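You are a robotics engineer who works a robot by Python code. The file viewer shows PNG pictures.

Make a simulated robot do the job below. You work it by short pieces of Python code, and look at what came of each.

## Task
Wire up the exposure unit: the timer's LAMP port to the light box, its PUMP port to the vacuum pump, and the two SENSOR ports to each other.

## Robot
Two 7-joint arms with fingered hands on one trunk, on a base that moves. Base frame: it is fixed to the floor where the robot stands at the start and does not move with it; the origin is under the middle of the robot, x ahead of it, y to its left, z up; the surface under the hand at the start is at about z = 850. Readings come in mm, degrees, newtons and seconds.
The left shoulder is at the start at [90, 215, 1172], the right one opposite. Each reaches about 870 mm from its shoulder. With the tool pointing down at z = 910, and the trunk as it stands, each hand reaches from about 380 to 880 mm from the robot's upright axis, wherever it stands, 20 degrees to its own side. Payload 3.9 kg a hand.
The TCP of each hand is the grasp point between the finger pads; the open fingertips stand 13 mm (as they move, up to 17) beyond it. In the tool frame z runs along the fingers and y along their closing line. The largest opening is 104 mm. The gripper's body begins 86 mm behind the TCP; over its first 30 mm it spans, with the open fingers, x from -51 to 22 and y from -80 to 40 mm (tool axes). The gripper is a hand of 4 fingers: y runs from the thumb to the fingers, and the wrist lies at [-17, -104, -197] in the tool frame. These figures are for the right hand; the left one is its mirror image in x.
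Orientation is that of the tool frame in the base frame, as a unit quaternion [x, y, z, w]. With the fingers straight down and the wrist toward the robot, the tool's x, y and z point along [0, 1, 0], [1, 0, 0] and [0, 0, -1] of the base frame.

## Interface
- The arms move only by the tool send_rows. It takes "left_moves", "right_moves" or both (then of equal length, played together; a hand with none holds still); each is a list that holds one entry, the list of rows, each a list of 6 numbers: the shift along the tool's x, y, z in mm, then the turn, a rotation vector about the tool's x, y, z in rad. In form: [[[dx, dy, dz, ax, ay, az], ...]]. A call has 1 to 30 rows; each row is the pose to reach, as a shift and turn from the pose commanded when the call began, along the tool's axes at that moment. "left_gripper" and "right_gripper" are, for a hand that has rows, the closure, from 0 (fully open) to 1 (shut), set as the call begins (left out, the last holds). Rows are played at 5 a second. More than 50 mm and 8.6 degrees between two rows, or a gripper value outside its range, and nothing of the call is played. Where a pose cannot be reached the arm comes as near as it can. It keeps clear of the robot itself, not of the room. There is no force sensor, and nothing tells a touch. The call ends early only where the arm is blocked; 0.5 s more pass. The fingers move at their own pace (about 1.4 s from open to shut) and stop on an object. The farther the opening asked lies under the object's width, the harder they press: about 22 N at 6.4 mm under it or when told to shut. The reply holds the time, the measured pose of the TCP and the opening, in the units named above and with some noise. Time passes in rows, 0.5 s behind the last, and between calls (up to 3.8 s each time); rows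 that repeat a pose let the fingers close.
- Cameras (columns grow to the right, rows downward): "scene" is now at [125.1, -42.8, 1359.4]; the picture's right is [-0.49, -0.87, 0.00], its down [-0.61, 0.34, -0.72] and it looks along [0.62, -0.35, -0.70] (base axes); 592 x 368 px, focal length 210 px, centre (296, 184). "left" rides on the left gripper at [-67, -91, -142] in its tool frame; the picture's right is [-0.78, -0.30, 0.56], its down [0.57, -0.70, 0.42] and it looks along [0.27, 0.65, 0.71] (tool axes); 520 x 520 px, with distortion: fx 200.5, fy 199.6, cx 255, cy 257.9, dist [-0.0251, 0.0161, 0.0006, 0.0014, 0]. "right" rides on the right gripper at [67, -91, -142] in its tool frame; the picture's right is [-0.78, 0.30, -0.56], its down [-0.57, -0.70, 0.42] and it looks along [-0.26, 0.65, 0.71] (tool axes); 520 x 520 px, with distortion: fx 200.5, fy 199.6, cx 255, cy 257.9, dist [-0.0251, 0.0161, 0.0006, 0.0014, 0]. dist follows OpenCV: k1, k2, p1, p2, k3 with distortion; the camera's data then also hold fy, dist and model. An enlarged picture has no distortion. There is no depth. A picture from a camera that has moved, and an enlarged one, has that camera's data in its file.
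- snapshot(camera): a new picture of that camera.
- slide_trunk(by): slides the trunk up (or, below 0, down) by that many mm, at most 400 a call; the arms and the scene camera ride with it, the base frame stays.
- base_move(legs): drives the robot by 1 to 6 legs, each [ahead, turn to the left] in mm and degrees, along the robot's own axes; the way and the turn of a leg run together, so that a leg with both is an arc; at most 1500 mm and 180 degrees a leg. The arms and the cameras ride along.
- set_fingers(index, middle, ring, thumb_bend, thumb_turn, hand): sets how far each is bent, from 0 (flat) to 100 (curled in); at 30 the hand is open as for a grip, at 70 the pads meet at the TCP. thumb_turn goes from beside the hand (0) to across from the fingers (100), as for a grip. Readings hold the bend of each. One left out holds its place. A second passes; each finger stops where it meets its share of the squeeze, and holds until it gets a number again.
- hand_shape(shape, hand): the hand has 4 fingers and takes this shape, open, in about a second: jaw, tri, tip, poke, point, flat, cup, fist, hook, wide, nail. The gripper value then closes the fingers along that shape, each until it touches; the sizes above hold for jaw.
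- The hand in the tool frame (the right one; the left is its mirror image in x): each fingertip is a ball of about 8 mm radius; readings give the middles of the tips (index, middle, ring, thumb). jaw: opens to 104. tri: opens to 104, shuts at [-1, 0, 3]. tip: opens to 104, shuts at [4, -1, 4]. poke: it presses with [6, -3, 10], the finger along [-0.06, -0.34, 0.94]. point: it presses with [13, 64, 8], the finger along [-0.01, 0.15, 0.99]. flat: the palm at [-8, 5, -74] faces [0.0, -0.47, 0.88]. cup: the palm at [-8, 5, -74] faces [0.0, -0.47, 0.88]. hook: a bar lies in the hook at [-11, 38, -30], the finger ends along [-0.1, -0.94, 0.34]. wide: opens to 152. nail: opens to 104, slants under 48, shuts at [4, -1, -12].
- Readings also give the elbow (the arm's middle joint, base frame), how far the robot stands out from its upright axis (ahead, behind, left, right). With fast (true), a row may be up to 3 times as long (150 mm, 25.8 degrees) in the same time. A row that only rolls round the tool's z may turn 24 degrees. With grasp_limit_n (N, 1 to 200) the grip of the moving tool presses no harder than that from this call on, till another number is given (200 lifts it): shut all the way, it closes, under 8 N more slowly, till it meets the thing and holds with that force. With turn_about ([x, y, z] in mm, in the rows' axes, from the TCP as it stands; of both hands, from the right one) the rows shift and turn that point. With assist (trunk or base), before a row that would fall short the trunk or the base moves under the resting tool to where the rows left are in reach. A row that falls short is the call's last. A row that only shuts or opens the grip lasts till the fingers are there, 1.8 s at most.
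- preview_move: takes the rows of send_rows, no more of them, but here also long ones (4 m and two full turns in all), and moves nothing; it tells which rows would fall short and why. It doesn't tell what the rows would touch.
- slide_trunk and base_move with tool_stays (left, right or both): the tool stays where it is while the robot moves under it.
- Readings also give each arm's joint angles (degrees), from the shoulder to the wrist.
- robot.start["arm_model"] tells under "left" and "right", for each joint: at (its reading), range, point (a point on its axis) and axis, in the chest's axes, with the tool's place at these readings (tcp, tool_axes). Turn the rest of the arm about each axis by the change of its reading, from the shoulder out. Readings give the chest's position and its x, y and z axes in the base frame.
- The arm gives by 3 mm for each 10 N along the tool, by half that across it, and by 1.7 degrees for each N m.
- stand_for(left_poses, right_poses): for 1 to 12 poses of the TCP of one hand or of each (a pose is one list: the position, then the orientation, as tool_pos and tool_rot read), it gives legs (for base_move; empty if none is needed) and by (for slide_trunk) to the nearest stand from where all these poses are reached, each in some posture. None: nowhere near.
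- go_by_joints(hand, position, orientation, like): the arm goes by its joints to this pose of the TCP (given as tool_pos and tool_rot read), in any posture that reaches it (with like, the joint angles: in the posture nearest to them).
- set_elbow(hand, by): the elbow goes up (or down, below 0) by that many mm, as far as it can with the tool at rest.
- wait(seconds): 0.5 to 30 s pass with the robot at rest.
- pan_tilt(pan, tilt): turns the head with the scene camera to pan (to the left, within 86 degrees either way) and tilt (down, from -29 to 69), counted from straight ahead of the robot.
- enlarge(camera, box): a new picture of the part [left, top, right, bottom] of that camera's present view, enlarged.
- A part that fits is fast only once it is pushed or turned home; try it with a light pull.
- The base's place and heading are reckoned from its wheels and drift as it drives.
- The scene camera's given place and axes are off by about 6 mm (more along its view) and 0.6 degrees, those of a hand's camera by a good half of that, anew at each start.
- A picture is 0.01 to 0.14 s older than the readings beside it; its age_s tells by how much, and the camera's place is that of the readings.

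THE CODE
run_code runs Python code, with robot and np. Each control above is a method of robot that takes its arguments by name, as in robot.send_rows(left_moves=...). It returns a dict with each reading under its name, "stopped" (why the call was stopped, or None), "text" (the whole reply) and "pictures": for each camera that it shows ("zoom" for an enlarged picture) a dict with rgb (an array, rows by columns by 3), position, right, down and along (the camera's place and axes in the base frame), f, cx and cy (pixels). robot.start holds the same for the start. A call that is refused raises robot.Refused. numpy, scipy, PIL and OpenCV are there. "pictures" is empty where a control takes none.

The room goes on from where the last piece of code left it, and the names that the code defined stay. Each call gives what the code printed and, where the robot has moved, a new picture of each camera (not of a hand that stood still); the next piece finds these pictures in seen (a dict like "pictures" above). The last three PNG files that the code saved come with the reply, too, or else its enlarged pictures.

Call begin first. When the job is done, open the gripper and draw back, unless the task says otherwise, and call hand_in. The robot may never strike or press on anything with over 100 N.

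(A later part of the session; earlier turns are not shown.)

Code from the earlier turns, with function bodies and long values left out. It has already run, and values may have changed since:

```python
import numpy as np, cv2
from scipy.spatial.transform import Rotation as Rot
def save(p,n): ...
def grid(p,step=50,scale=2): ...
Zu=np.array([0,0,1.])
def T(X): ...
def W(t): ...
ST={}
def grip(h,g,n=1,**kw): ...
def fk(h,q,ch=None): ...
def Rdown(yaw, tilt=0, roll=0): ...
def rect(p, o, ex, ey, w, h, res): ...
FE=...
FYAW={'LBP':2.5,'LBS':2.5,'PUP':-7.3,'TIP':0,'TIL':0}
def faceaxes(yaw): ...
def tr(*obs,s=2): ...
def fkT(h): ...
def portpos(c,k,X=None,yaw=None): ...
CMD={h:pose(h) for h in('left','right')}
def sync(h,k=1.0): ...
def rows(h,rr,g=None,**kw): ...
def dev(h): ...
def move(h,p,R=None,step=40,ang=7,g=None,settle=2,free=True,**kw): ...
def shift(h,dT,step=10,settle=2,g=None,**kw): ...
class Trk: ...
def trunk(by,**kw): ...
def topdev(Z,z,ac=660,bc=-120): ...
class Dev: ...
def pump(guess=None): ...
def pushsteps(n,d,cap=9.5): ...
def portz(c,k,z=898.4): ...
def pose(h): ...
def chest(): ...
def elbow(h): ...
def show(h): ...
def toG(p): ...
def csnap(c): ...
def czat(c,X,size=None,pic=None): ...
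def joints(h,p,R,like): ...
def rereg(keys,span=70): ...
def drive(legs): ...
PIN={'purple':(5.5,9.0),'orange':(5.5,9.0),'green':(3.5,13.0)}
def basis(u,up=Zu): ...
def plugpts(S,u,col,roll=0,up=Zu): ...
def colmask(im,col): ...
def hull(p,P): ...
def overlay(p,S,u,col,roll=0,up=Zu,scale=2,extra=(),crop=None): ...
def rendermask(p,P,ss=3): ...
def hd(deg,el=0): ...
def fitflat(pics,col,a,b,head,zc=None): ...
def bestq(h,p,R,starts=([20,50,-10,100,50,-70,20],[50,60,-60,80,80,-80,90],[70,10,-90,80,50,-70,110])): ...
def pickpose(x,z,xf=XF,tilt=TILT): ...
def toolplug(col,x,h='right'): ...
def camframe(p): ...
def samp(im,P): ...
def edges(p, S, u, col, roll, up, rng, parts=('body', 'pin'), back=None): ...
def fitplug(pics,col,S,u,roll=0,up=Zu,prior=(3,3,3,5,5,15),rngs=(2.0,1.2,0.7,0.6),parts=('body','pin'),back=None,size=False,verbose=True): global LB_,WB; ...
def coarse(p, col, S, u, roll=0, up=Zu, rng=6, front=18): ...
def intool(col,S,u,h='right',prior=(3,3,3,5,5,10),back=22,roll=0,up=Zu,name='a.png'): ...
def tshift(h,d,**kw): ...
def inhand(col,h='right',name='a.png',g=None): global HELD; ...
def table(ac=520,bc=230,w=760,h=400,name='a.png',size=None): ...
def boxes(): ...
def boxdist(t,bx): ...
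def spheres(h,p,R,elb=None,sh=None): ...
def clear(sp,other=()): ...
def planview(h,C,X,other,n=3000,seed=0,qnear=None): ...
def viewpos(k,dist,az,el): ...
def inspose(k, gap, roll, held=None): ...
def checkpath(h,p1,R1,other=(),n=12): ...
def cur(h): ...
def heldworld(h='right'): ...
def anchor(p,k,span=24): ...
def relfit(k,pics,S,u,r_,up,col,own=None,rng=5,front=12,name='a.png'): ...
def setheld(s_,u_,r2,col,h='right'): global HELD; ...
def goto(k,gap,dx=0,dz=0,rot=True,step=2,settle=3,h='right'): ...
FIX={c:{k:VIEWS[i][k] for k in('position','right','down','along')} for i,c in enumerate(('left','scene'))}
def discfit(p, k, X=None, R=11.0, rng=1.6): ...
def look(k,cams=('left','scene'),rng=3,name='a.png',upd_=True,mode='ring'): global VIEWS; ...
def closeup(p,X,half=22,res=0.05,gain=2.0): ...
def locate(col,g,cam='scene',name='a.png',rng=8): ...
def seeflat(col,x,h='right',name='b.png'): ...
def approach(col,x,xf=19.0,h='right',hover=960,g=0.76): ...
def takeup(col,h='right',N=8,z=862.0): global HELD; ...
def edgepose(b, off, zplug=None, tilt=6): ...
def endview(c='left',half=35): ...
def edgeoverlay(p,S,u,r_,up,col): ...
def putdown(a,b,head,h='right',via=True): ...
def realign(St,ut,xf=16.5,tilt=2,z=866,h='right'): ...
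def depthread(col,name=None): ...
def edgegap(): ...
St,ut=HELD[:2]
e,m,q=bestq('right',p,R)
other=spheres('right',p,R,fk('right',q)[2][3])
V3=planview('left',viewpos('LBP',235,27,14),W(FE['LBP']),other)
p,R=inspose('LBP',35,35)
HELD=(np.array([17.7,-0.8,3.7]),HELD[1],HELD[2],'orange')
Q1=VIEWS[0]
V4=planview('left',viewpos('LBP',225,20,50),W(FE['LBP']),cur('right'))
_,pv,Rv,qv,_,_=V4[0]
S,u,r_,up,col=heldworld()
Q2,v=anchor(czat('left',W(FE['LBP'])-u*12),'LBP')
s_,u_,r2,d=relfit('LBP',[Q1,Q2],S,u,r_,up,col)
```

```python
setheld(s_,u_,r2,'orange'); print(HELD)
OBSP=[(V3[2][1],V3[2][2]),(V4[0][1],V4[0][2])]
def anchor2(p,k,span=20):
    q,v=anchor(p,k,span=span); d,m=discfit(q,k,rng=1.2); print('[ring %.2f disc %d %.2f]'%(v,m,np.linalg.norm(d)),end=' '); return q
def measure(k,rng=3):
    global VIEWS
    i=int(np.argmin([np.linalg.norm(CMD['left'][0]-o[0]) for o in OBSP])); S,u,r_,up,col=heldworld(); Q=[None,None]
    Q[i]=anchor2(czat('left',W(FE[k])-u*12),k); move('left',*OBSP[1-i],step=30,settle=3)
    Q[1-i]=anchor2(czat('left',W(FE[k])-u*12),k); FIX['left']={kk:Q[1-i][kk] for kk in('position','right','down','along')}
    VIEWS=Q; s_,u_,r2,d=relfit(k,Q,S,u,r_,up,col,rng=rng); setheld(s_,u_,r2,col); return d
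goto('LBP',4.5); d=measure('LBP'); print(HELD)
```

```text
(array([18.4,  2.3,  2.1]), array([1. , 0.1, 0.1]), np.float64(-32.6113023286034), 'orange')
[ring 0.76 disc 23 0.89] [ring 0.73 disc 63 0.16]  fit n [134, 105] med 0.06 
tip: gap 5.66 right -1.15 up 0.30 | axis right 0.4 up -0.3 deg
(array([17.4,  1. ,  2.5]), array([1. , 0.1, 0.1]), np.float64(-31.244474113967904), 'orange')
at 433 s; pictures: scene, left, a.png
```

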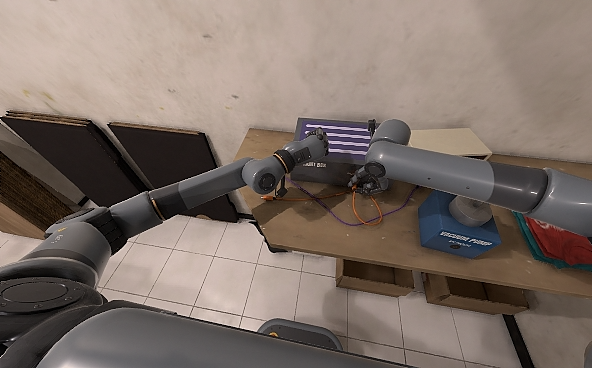

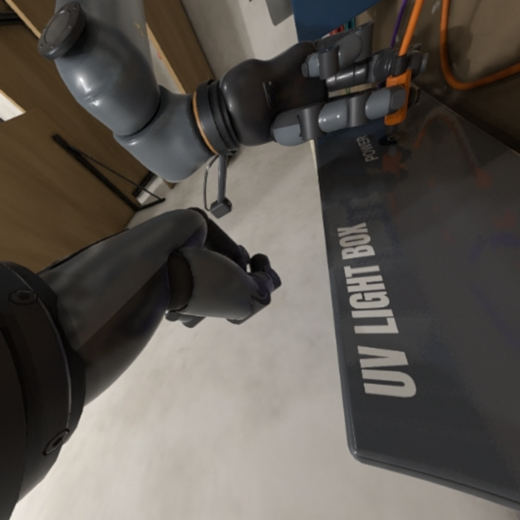

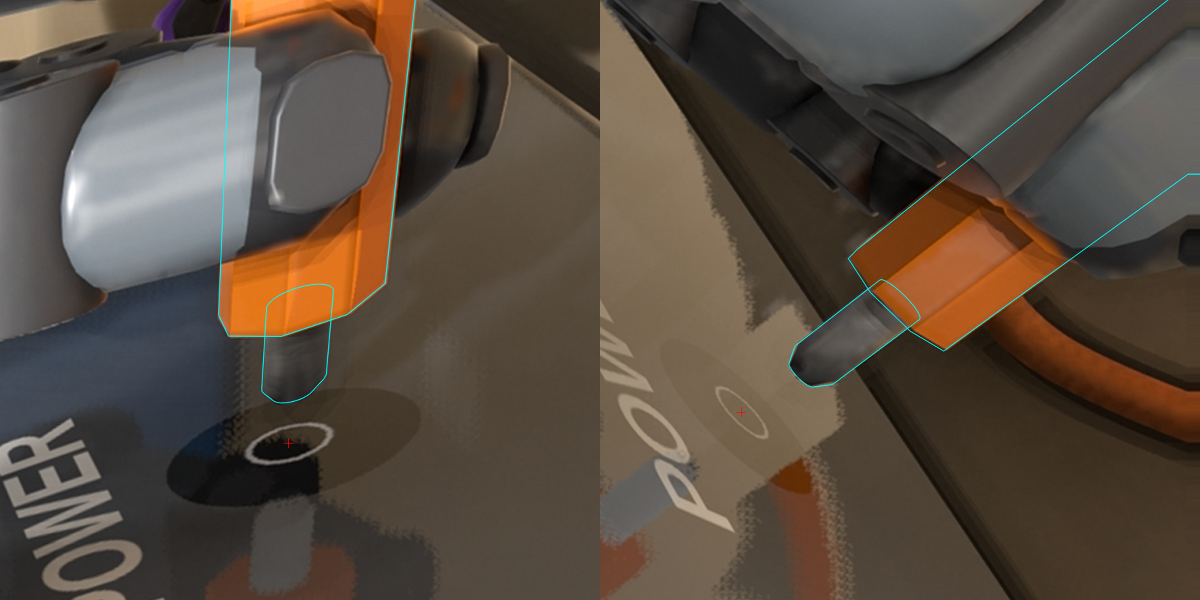

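```python
def quick(k,name=None):
    S,u,r_,up,col=heldworld(); q,v=anchor(czat('left',W(FE[k])-u*12),k,span=16)
    s1=coarse(q,col,S,u,r_,up,rng=3,front=12); s_,u_,r2=fitplug([q],col,s1,u,r_,up,prior=(3,3,3,0.5,0.5,1),rngs=(1.2,0.7,0.6),verbose=False)
    d=S-q['position']; d/=np.linalg.norm(d); ex=np.cross(d,Zu); ex/=np.linalg.norm(ex); ey=np.cross(ex,d)
    ss=q['position']+(s_-q['position'])*((S-q['position'])@d)/((s_-q['position'])@d)
    return np.array([(ss-S)@ex,(ss-S)@ey]),v
n_,ex_=faceaxes(FYAW['LBP'])
print('start',np.round(quick('LBP')[0],2))
for d in [Zu*1,Zu*1,-Zu*1,-Zu*1,-n_*1,-n_*1,n_*1,n_*1,ex_*1.5,Zu*0]:
    shift('right',T(d),settle=3); e,v=quick('LBP'); print(T(d),'error in view',np.round(e,2).tolist(),round(v,2),'dev',dev('right')[0])
```

```text
start [-0.1 -0. ]
[0. 0. 1.] error in view [-0.23, -0.17] 0.72 dev [ 0.9 -1.9  0.4]
[0. 0. 1.] error in view [-0.9, 0.31] 0.72 dev [ 0.1  0.7 -0.1]
[ 0.  0. -1.] error in view [-0.94, 0.54] 0.72 dev [ 1.3 -0.3  0.3]
[ 0.  0. -1.] error in view [0.05, 0.45] 0.74 dev [1.3 0.6 0. ]
[-1. -0.  0.] error in view [-0.13, 0.23] 0.76 dev [ 0.2 -0.8  0.7]
[-1. -0.  0.] error in view [-0.3, 1.05] 0.8 dev [-0.   0.2  0.1]
[1. 0. 0.] error in view [0.6, 0.95] 0.8 dev [-1.1  0.3  0.1]
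[1. 0. 0.] error in view [0.41, 0.75] 0.75 dev [-1.4 -0.2  0.5]
[ 0.1 -1.5  0. ] error in view [0.15, 1.6] 0.73 dev [-0.2 -1.4  0.3]
[0. 0. 0.] error in view [0.15, 1.61] 0.74 dev [-0.2 -1.4  0.3]
at 442 s; pictures: scene, 974_zoom.png, 977_zoom.png, 980_zoom.png
```

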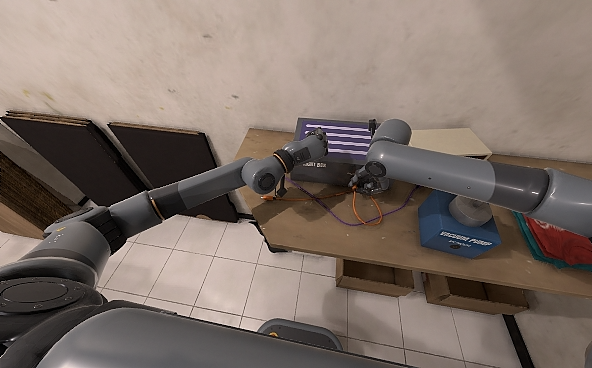

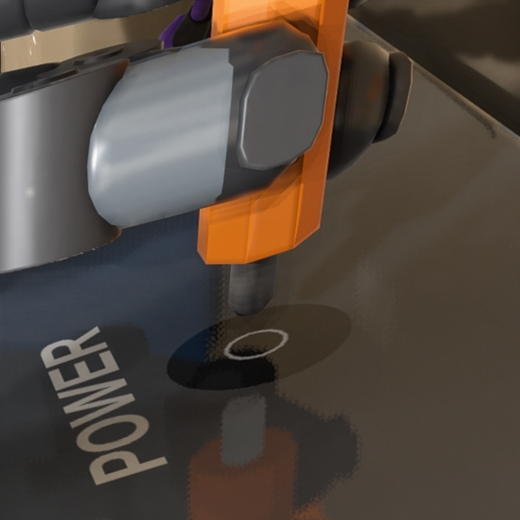

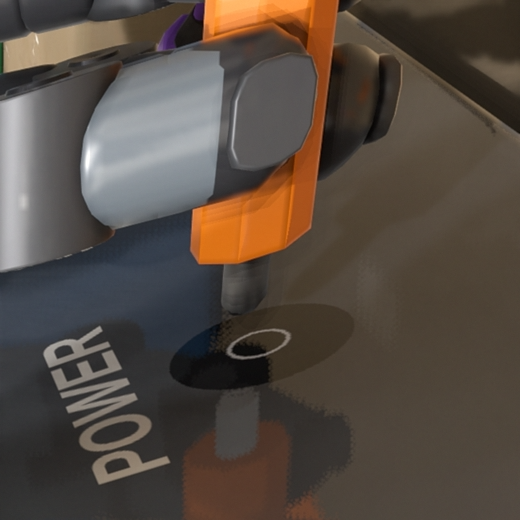

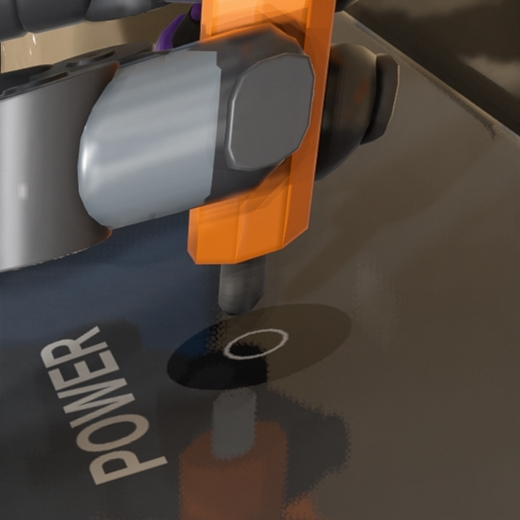

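```python
d=measure('LBP'); goto('LBP',2.5,rot=False); d=measure('LBP')
```

```text
[ring 0.74 disc 77 0.12] [ring 0.16 disc 0 9.52]  fit n [122, 104] med 0.08 
tip: gap 4.48 right 1.84 up 1.82 | axis right -0.5 up 1.6 deg
[ring 0.92 disc 16 0.49] [ring 0.72 disc 63 0.17]  fit n [142, 94] med 0.05 
tip: gap 3.65 right -0.50 up -0.88 | axis right 0.5 up 0.7 deg
at 448 s; pictures: scene, a.png
```

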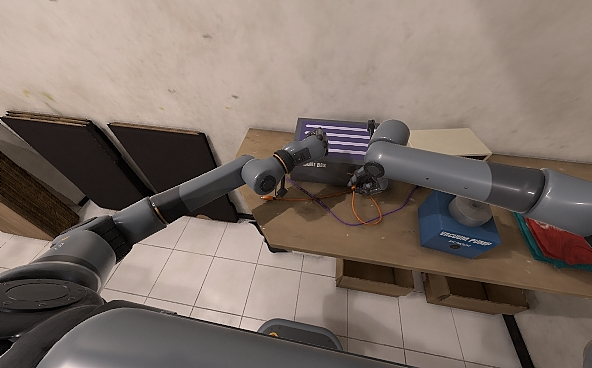

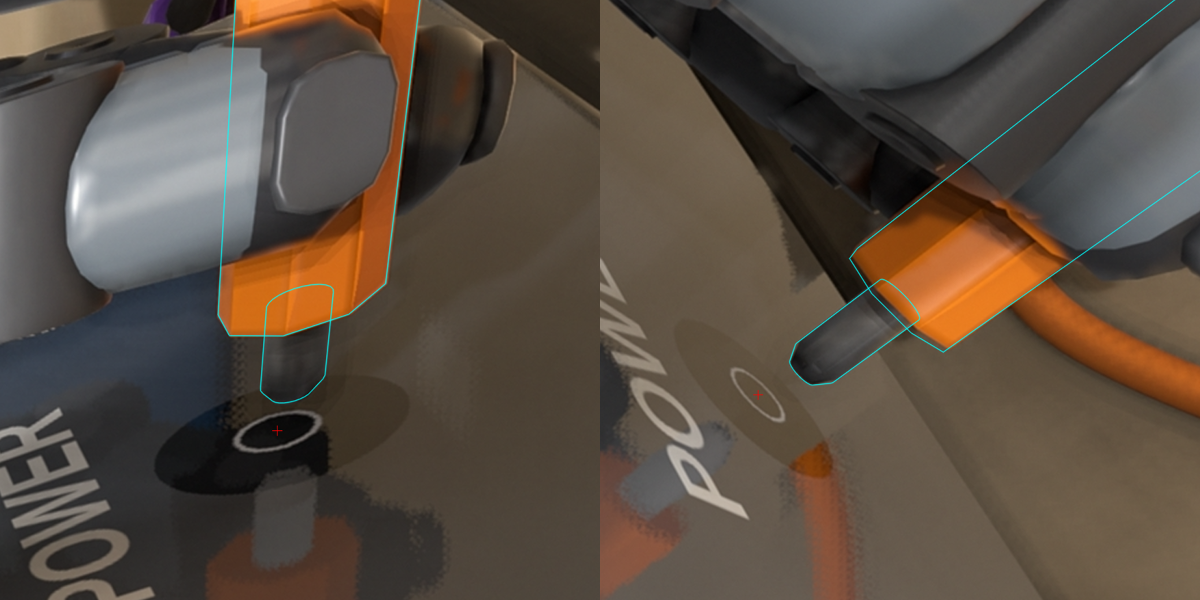

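```python
def side(k,half=16):
    # side view with the plug fitted on the socket's axis: depth of the pin, and its height error
    S,u,r_,up,col=heldworld(); n,ex=faceaxes(FYAW[k]); p=czat('left',W(FE[k])-n*12); q=dict(p); q.update(FIX['left']); d,m=discfit(q,k)
    if m>20: q['position']=q['position']-d
    s1=coarse(q,col,S,u,r_,up,rng=7,front=10); s_,u_,r2=fitplug([q],col,s1,u,r_,up,prior=(3,3,3,0.5,3,5),rngs=(1.2,0.7,0.6),parts=('body',),verbose=False)
    o=q['position']; dd=s_-o; s2=o+dd*((W(FE[k])-o)@ex)/(dd@ex); e=s2-W(FE[k])
    print('  disc',m,np.round(T(d),2).tolist(),'shoulder gap %.2f (pin in %.2f) up %.2f pitch %.1f'%(-e@n,PIN[col][1]+e@n,e[2],np.degrees(u_[2])),'dev',dev('right')[0],ST['right_gripper_width'])
    return -e@n,closeup(q,W(FE[k])-n*10,half=half,res=half/300,gain=2.2)
goto('LBP',0.6,dx=-0.15,dz=-0.25,rot=False); nL=T(n_); ims_=[]
g_,im=side('LBP'); ims_.append(im)
for i in range(2):
    shift('right',nL*1.5,step=0.75); g_,im=side('LBP'); ims_.append(im)
save(np.hstack(ims_),'a.png')
```

```text
disc 64 [-0.02, 0.51, 0.04] shoulder gap 9.02 (pin in -0.02) up -0.11 pitch 1.1 dev [ 0.5 -0.2  0. ] 7.4
  disc 66 [-0.04, 1.0, 0.08] shoulder gap 7.84 (pin in 1.16) up -0.24 pitch 1.5 dev [-0.4 -0.5 -0.3] 7.4
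  disc 63 [-0.04, 1.21, 0.06] shoulder gap 7.01 (pin in 1.99) up -0.35 pitch 2.0 dev [ 0.6 -0.1 -0.2] 7.4
at 451 s; pictures: scene, right, a.png
```

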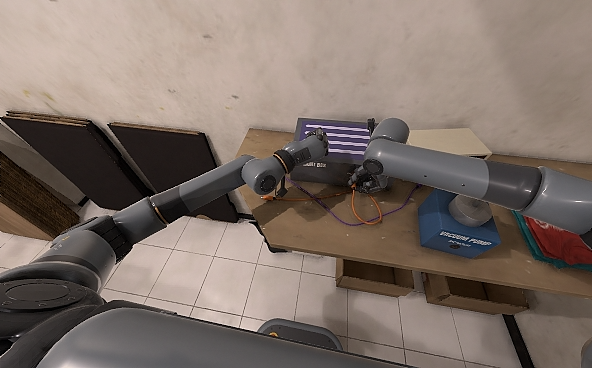

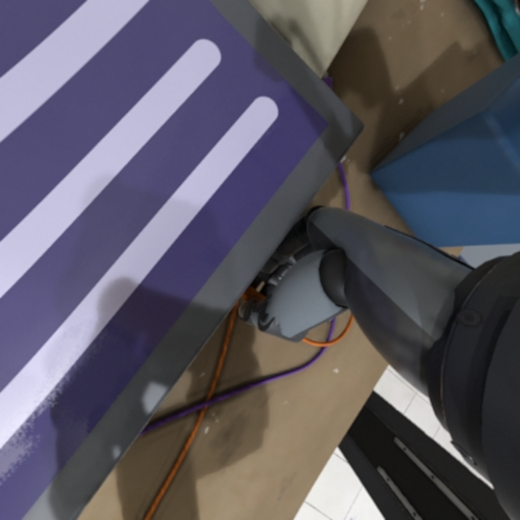

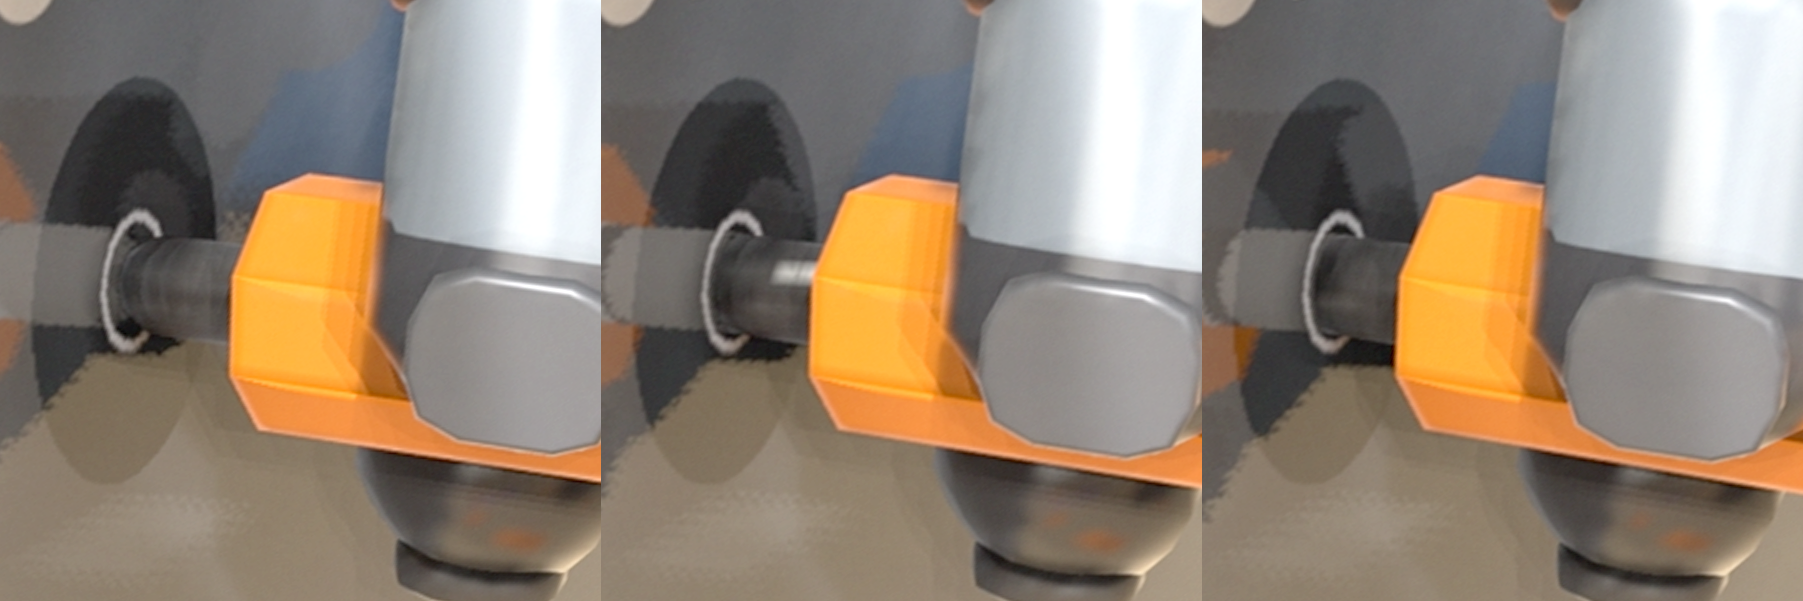

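```python
ims_=[]; last=g_
for i in range(3):
    shift('right',nL*1.5,step=0.75); g_,im=side('LBP'); ims_.append(im); print(ST['right_fingertips'])
    if last-g_<0.3: break
    last=g_
save(np.hstack(ims_),'a.png')
```

```text
disc 65 [-0.03, 0.89, 0.01] shoulder gap 6.98 (pin in 2.02) up -0.18 pitch 1.2 dev [-0.9 -0.4  0.2] 7.4
[[8.4, 10.6, 4.3], [-11.4, 9.8, 4.3], [-30.5, -5.1, -63.4], [0.8, -14.1, 1.5]]
at 452 s; pictures: scene, a.png
```

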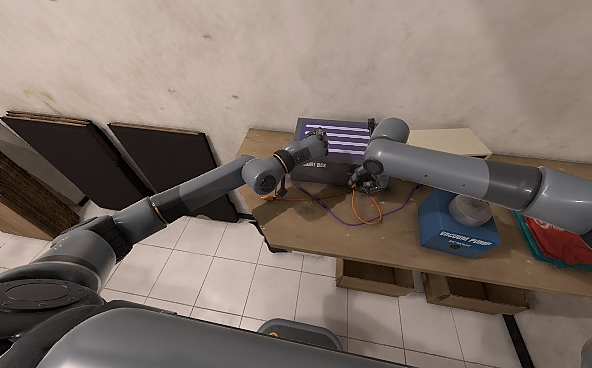

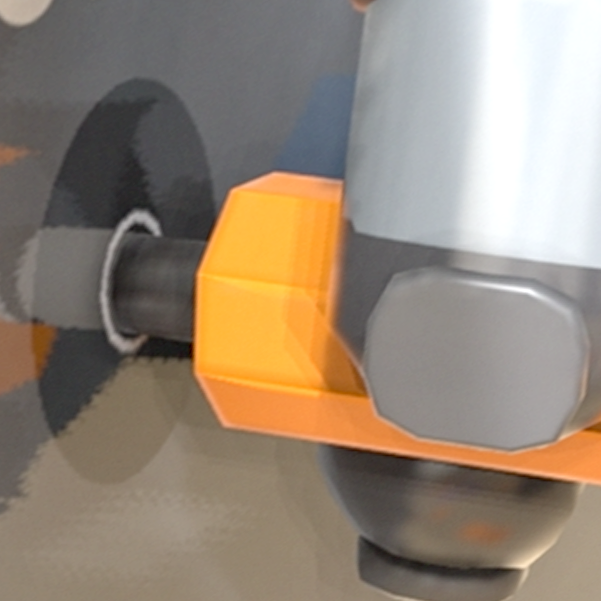

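```python
ims_=[]
for i in range(3):
    shift('right',nL*1.0,step=0.5); g_,im=side('LBP'); ims_.append(im); print(ST['right_fingertips'],ST['chest position'])
save(np.hstack(ims_),'a.png')
```

```text
disc 64 [-0.06, 1.67, 0.0] shoulder gap 6.53 (pin in 2.47) up -0.37 pitch 2.1 dev [-1.2 -1.3 -0.6] 7.4
[[8.4, 10.6, 4.3], [-11.4, 9.8, 4.3], [-30.5, -5.1, -63.4], [0.8, -14.1, 1.5]] [100.0, 236.4, 1214.4]
  disc 71 [-0.08, 2.16, -0.01] shoulder gap 5.35 (pin in 3.65) up -0.30 pitch 1.8 dev [-1.1 -0.9 -0.3] 7.4
[[8.4, 10.6, 4.3], [-11.4, 9.8, 4.3], [-30.5, -5.1, -63.4], [0.8, -14.1, 1.5]] [100.3, 236.8, 1214.9]
  disc 74 [-0.07, 1.95, -0.11] shoulder gap 5.25 (pin in 3.75) up -0.33 pitch 2.0 dev [-3.4 -1.6 -0.7] 7.3
[[8.4, 10.6, 4.3], [-11.4, 9.8, 4.3], [-30.5, -5.1, -63.4], [-0.4, -14.0, 2.3]] [100.2, 237.1, 1214.9]
at 455 s; pictures: scene, a.png
```

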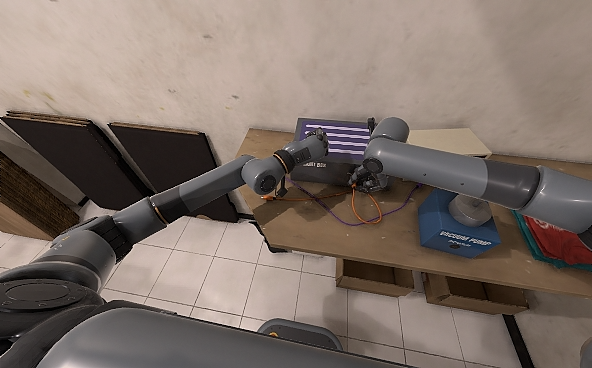

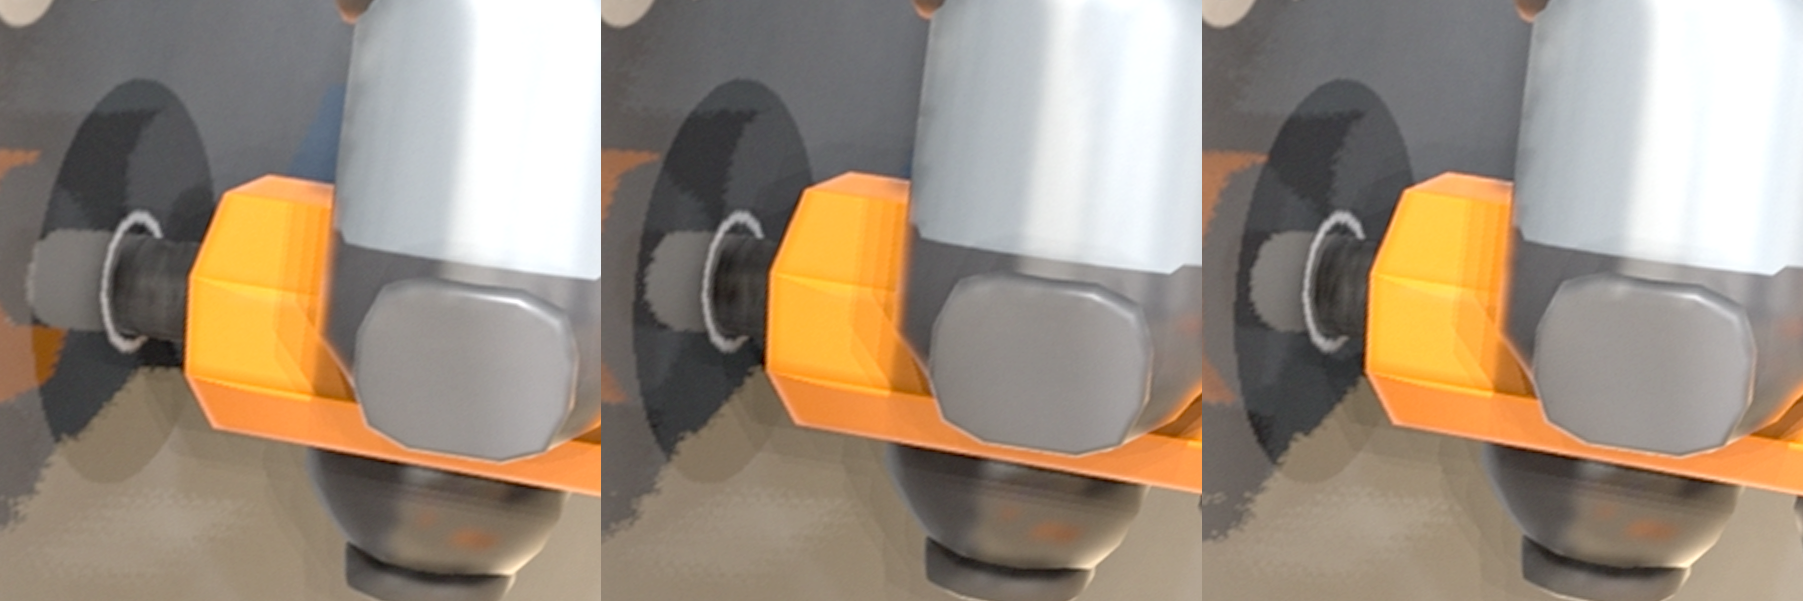

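```python
ims_=[]
for i in range(3):
    shift('right',nL*1.2,step=0.6); g_,im=side('LBP'); ims_.append(im); print(ST['right_fingertips'],ST['chest position'])
save(np.hstack(ims_),'a.png')
p=czat('left',W(FE['LBP'])+Zu*25-n_*15,170); save(closeup(p,W(FE['LBP'])+Zu*25-n_*15,half=60,res=0.13),'b.png')
```

```text
dev right [-4.3 -1.7 -0.5] [-0.   0.2 -0.1]
  disc 71 [-0.09, 2.36, -0.14] shoulder gap 4.82 (pin in 4.18) up -0.27 pitch 1.6 dev [-4.3 -1.7 -0.5] 7.4
[[8.4, 10.6, 4.3], [-11.4, 9.8, 4.3], [-30.5, -5.1, -63.4], [0.6, -14.3, 2.3]] [100.0, 237.3, 1214.9]
dev right [-3.6 -2.  -0.4] [-0.1  0.3 -0.1]
  disc 74 [-0.11, 3.01, -0.08] shoulder gap 4.26 (pin in 4.74) up -0.34 pitch 1.9 dev [-3.6 -2.  -0.4] 7.4
[[8.4, 10.6, 4.3], [-11.4, 9.8, 4.3], [-30.5, -5.1, -63.4], [0.6, -14.3, 2.3]] [99.8, 237.2, 1214.9]
dev right [-4.4 -2.2 -0.4] [-0.1  0.3 -0.1]
  disc 72 [-0.11, 3.01, -0.1] shoulder gap 4.01 (pin in 4.99) up -0.33 pitch 2.2 dev [-4.4 -2.2 -0.4] 7.4
[[8.4, 10.6, 4.3], [-11.4, 9.8, 4.3], [-30.5, -5.1, -63.4], [0.6, -14.3, 2.3]] [99.7, 236.8, 1214.7]
at 458 s; pictures: scene, a.png, b.png
```

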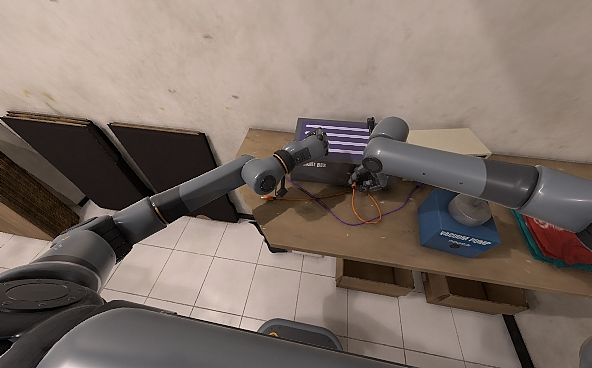

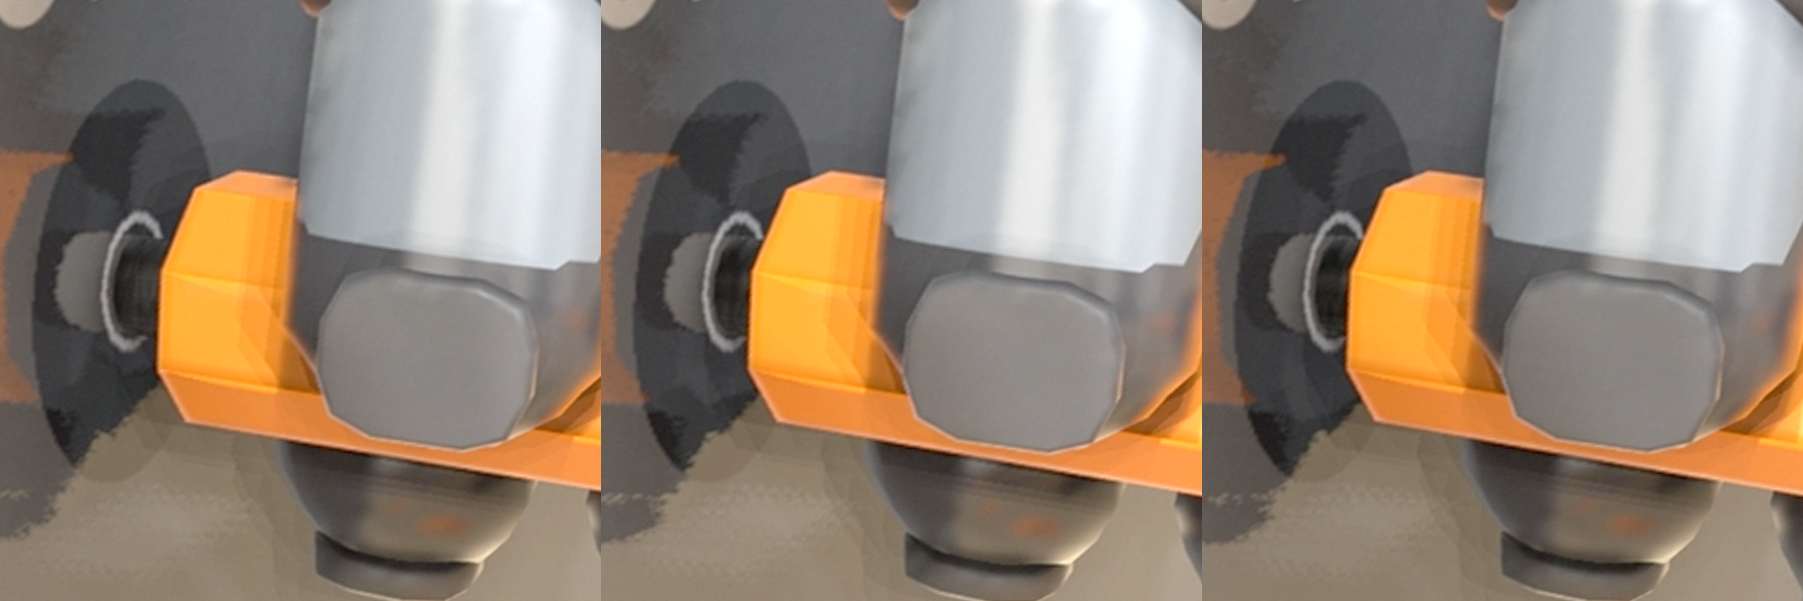

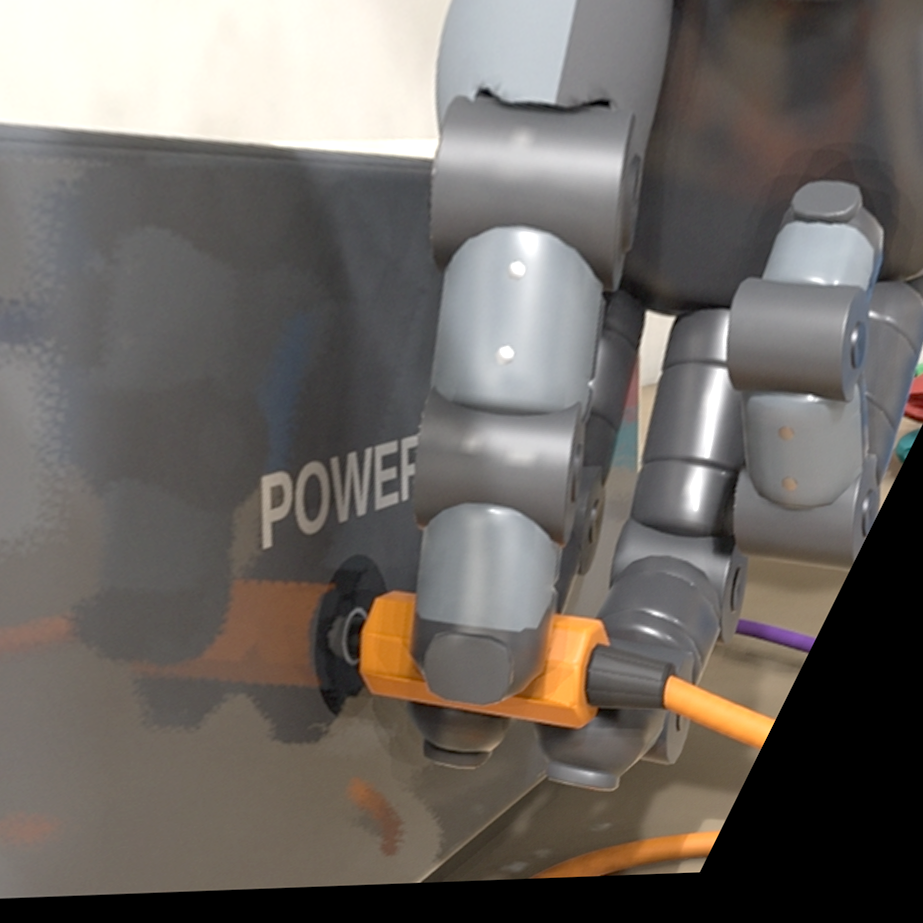

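```python
shift('right',-nL*4.0+np.array([0,-1,-0.3]),step=1.3); g_,im1=side('LBP')
grip('right',0.78,n=4); g_,im2=side('LBP'); print(ST['right_fingertips'])
save(np.hstack([im1,im2]),'a.png')
```

```text
disc 69 [-0.03, 0.74, -0.07] shoulder gap 4.02 (pin in 4.98) up -0.18 pitch 1.2 dev [-1.  -1.3  0.2] 7.8
  disc 90 [-0.03, 0.72, 0.01] shoulder gap 3.93 (pin in 5.07) up -0.29 pitch 1.3 dev [-0.  -0.8  0.4] 23.5
[[9.4, 19.4, 3.9], [-10.6, 19.5, 4.7], [-29.8, -6.7, -53.7], [-0.4, -20.9, 3.6]]
at 462 s; pictures: scene, right, a.png
```

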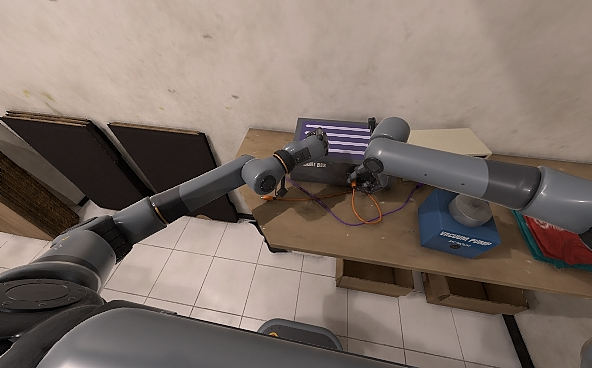

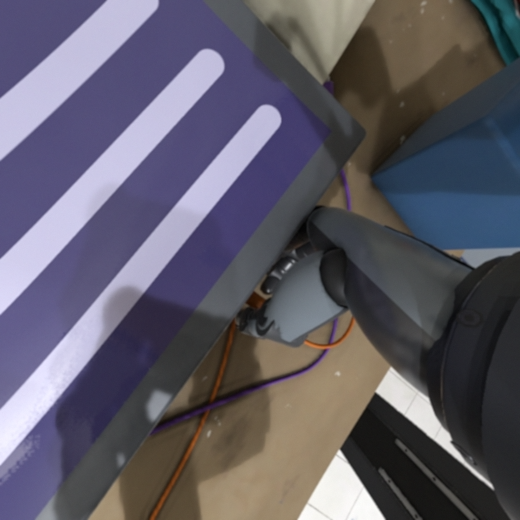

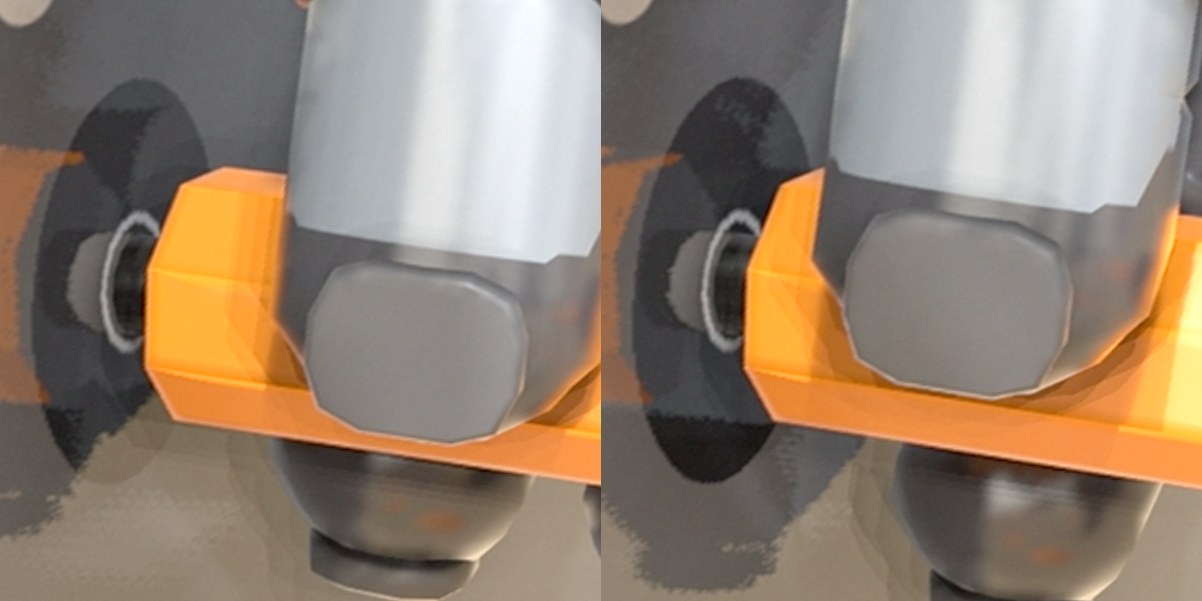

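```python
def regrip(k,back=6,tilt=7,yaw=1.5,roll=35,dz=0):
    n,ex=faceaxes(FYAW[k]); p,R=CMD['right']; m=np.array([0,-1.5,3.2]); X=p+R@m
    R2=Rdown(FYAW[k]-90,0,roll)@Rot.from_euler('y',tilt,degrees=True).as_matrix()@Rot.from_euler('z',yaw,degrees=True).as_matrix()
    print('socket axis in tool',np.round(R2.T@n,3).tolist())
    move('right',X-n*back-R@m,R,step=3,settle=0,free=False); move('right',X-n*back+Zu*dz-R2@m,R2,ang=3,free=False)
regrip('LBP')
n_,ex_=faceaxes(FYAW['LBP']); S=W(FE['LBP'])-n_*4; setheld(S,n_,HELD[2],'orange')
g_,im1=side('LBP',half=22); grip('right',1.0,n=5,grasp_limit_n=200); print(ST['right_fingertips']); g_,im2=side('LBP',half=22)
save(np.hstack([im1,im2]),'a.png'); save(grid(czat('right',S-n_*15)),'b.png')
```

```text
socket axis in tool [0.992, -0.026, 0.122]
  disc 72 [-0.03, 0.82, 0.1] shoulder gap 3.98 (pin in 5.02) up -0.22 pitch 1.5 dev [0.6 0.1 0.4] 23.5
[[7.0, 11.4, 4.4], [-10.5, 9.7, 3.9], [-30.4, -5.8, -63.2], [-1.3, -11.5, 3.1]]
  disc 63 [-0.0, 0.13, -0.03] shoulder gap 4.72 (pin in 4.28) up -0.04 pitch 0.6 dev [ 0.8 -0.4  0.5] 5.5
at 466 s; pictures: scene, right, a.png, b.png
```

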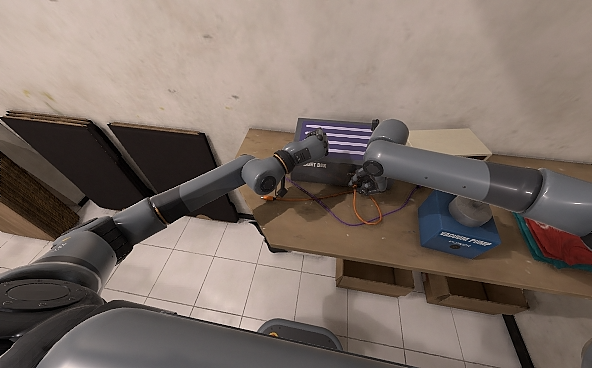

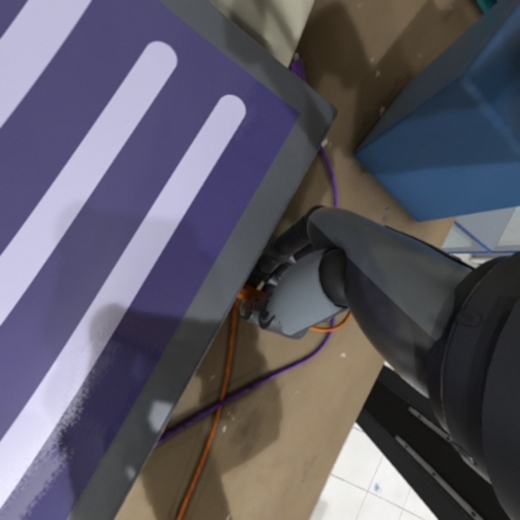

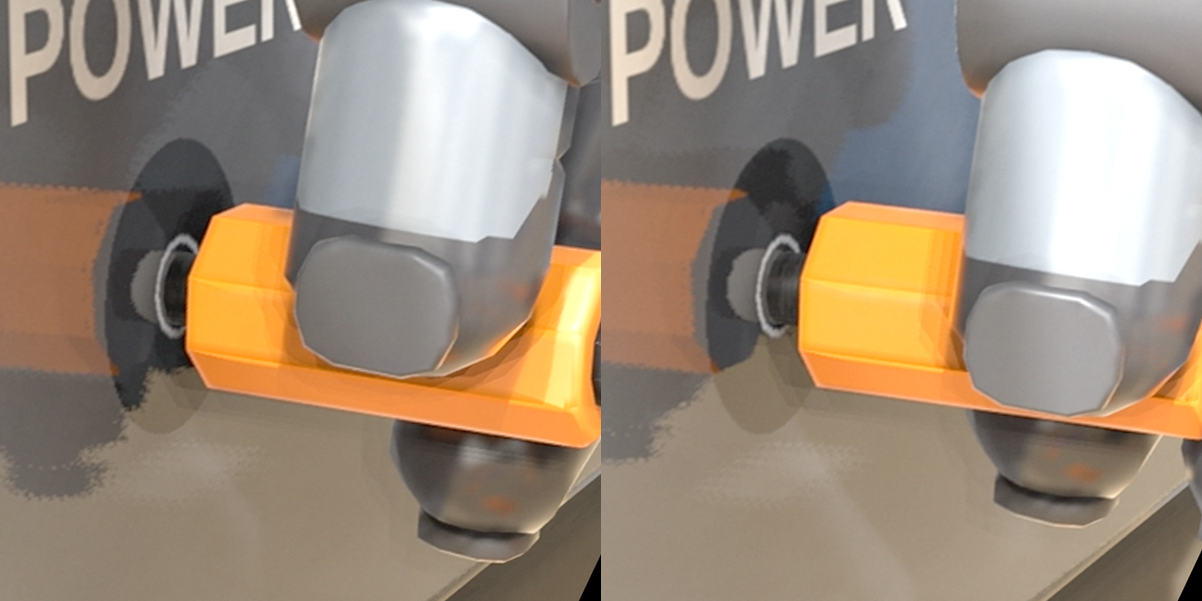

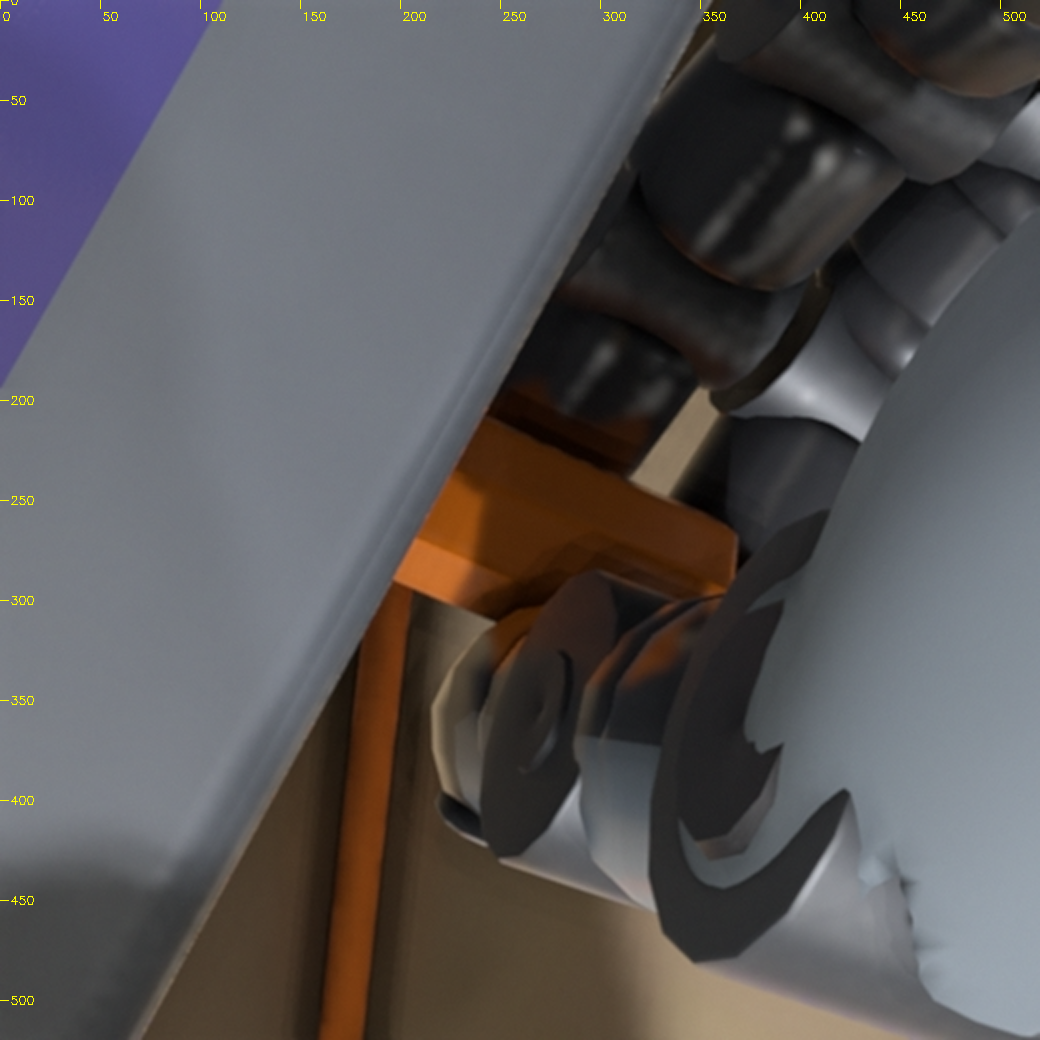

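```python
ims_=[]
for i,st in enumerate((2.5,2,1.5,1.2,1.2)):
    shift('right',nL*st,step=0.7); g_,im=side('LBP'); ims_.append(im)
    if g_<0.3 or dev('right')[0]@nL<-4.6: break
print(ST['right_fingertips']); save(np.hstack(ims_[-3:]),'a.png')
```

```text
disc 64 [-0.09, 2.48, -0.03] shoulder gap 4.64 (pin in 4.36) up -0.26 pitch 1.8 dev [-1.2 -0.  -0.3] 5.8
  disc 66 [-0.09, 2.39, -0.17] shoulder gap 4.64 (pin in 4.36) up -0.28 pitch 2.0 dev [-2.9 -0.1 -0.3] 5.8
dev right [-5.9 -0.3 -0.4] [-0.2  0.3 -0.3]
  disc 68 [-0.12, 3.39, -0.13] shoulder gap 4.20 (pin in 4.80) up -0.47 pitch 4.4 dev [-5.9 -0.3 -0.4] 5.8
[[7.0, 11.4, 4.4], [-10.9, 10.7, 3.2], [-29.5, -4.8, -64.0], [-2.2, -12.4, 2.3]]
at 469 s; pictures: scene, a.png
```

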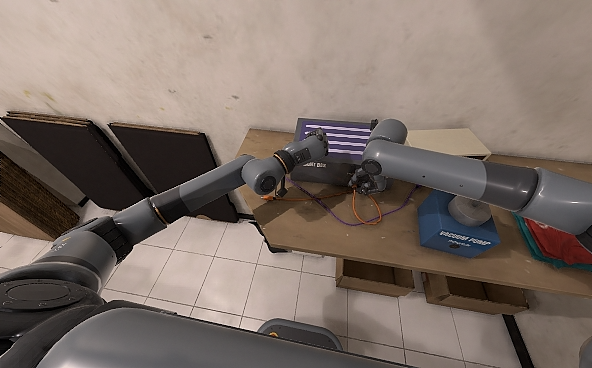

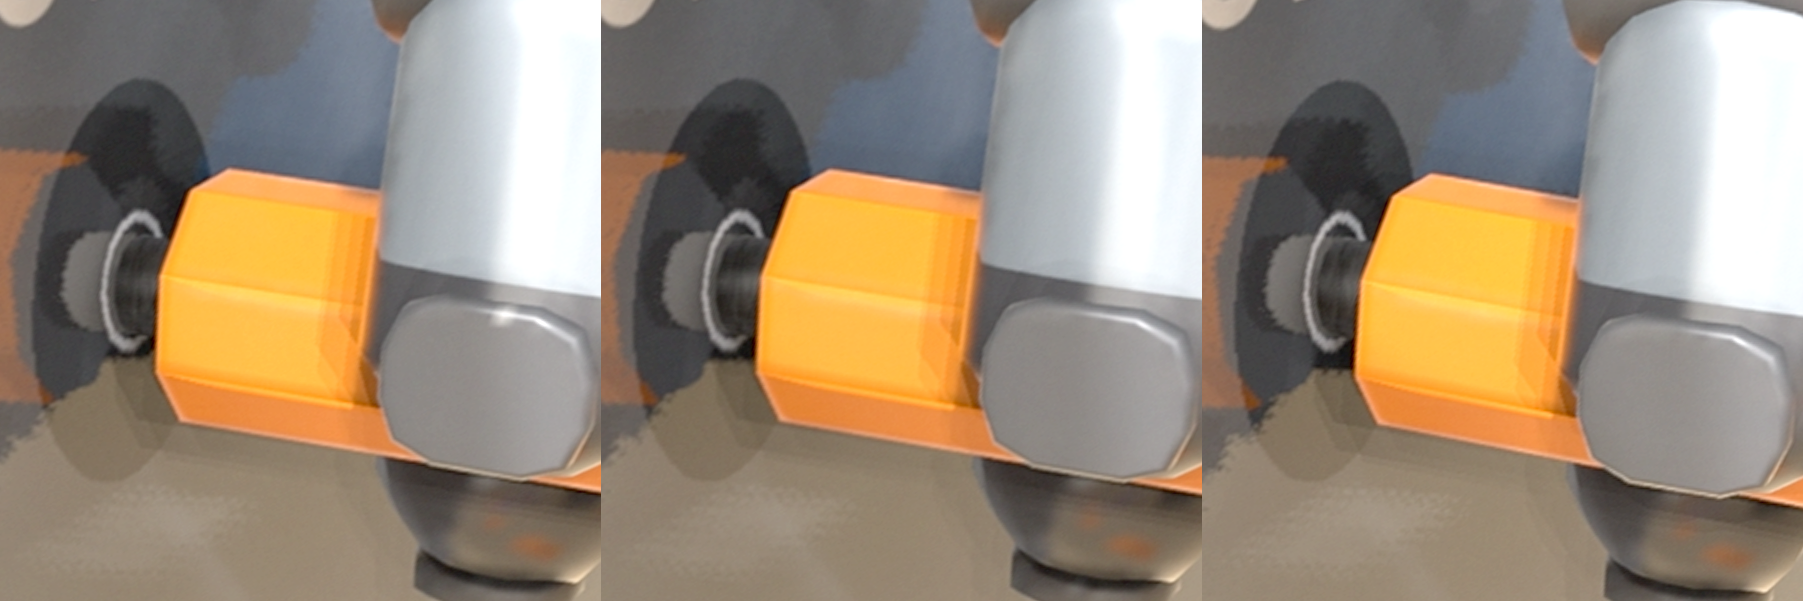

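```python
def topcheck(k,g_,name='b.png'):
    n,ex=faceaxes(FYAW[k]); S=W(FE[k])-n*g_; col=HELD[3]; pc=czat('right',S-n*15); up=-CMD['right'][1][:,2]
    # side edges of the body only
    k_=pc['f']/((S-pc['position'])@pc['along']); im=rect(pc,S-n*18,ex,-n,36,50,0.08); m=colmask(im,col)
    save(im,name); return im
im=topcheck('LBP',g_,'b.png')
shift('right',(0,0,1.5),step=0.5); g_,im1=side('LBP'); im2=topcheck('LBP',g_,'c.png')
save(im1,'a.png'); save(np.hstack([im,im2]),'b.png'); save(np.zeros((8,8,3),np.uint8),'c.png')
```

```text
dev right [-5.9 -0.5 -1.4] [-0.1  0.4 -0.2]
  disc 66 [-0.11, 2.98, -0.16] shoulder gap 4.22 (pin in 4.78) up -0.34 pitch 3.6 dev [-5.9 -0.5 -1.4] 5.8
at 471 s; pictures: scene, a.png, b.png, c.png
```

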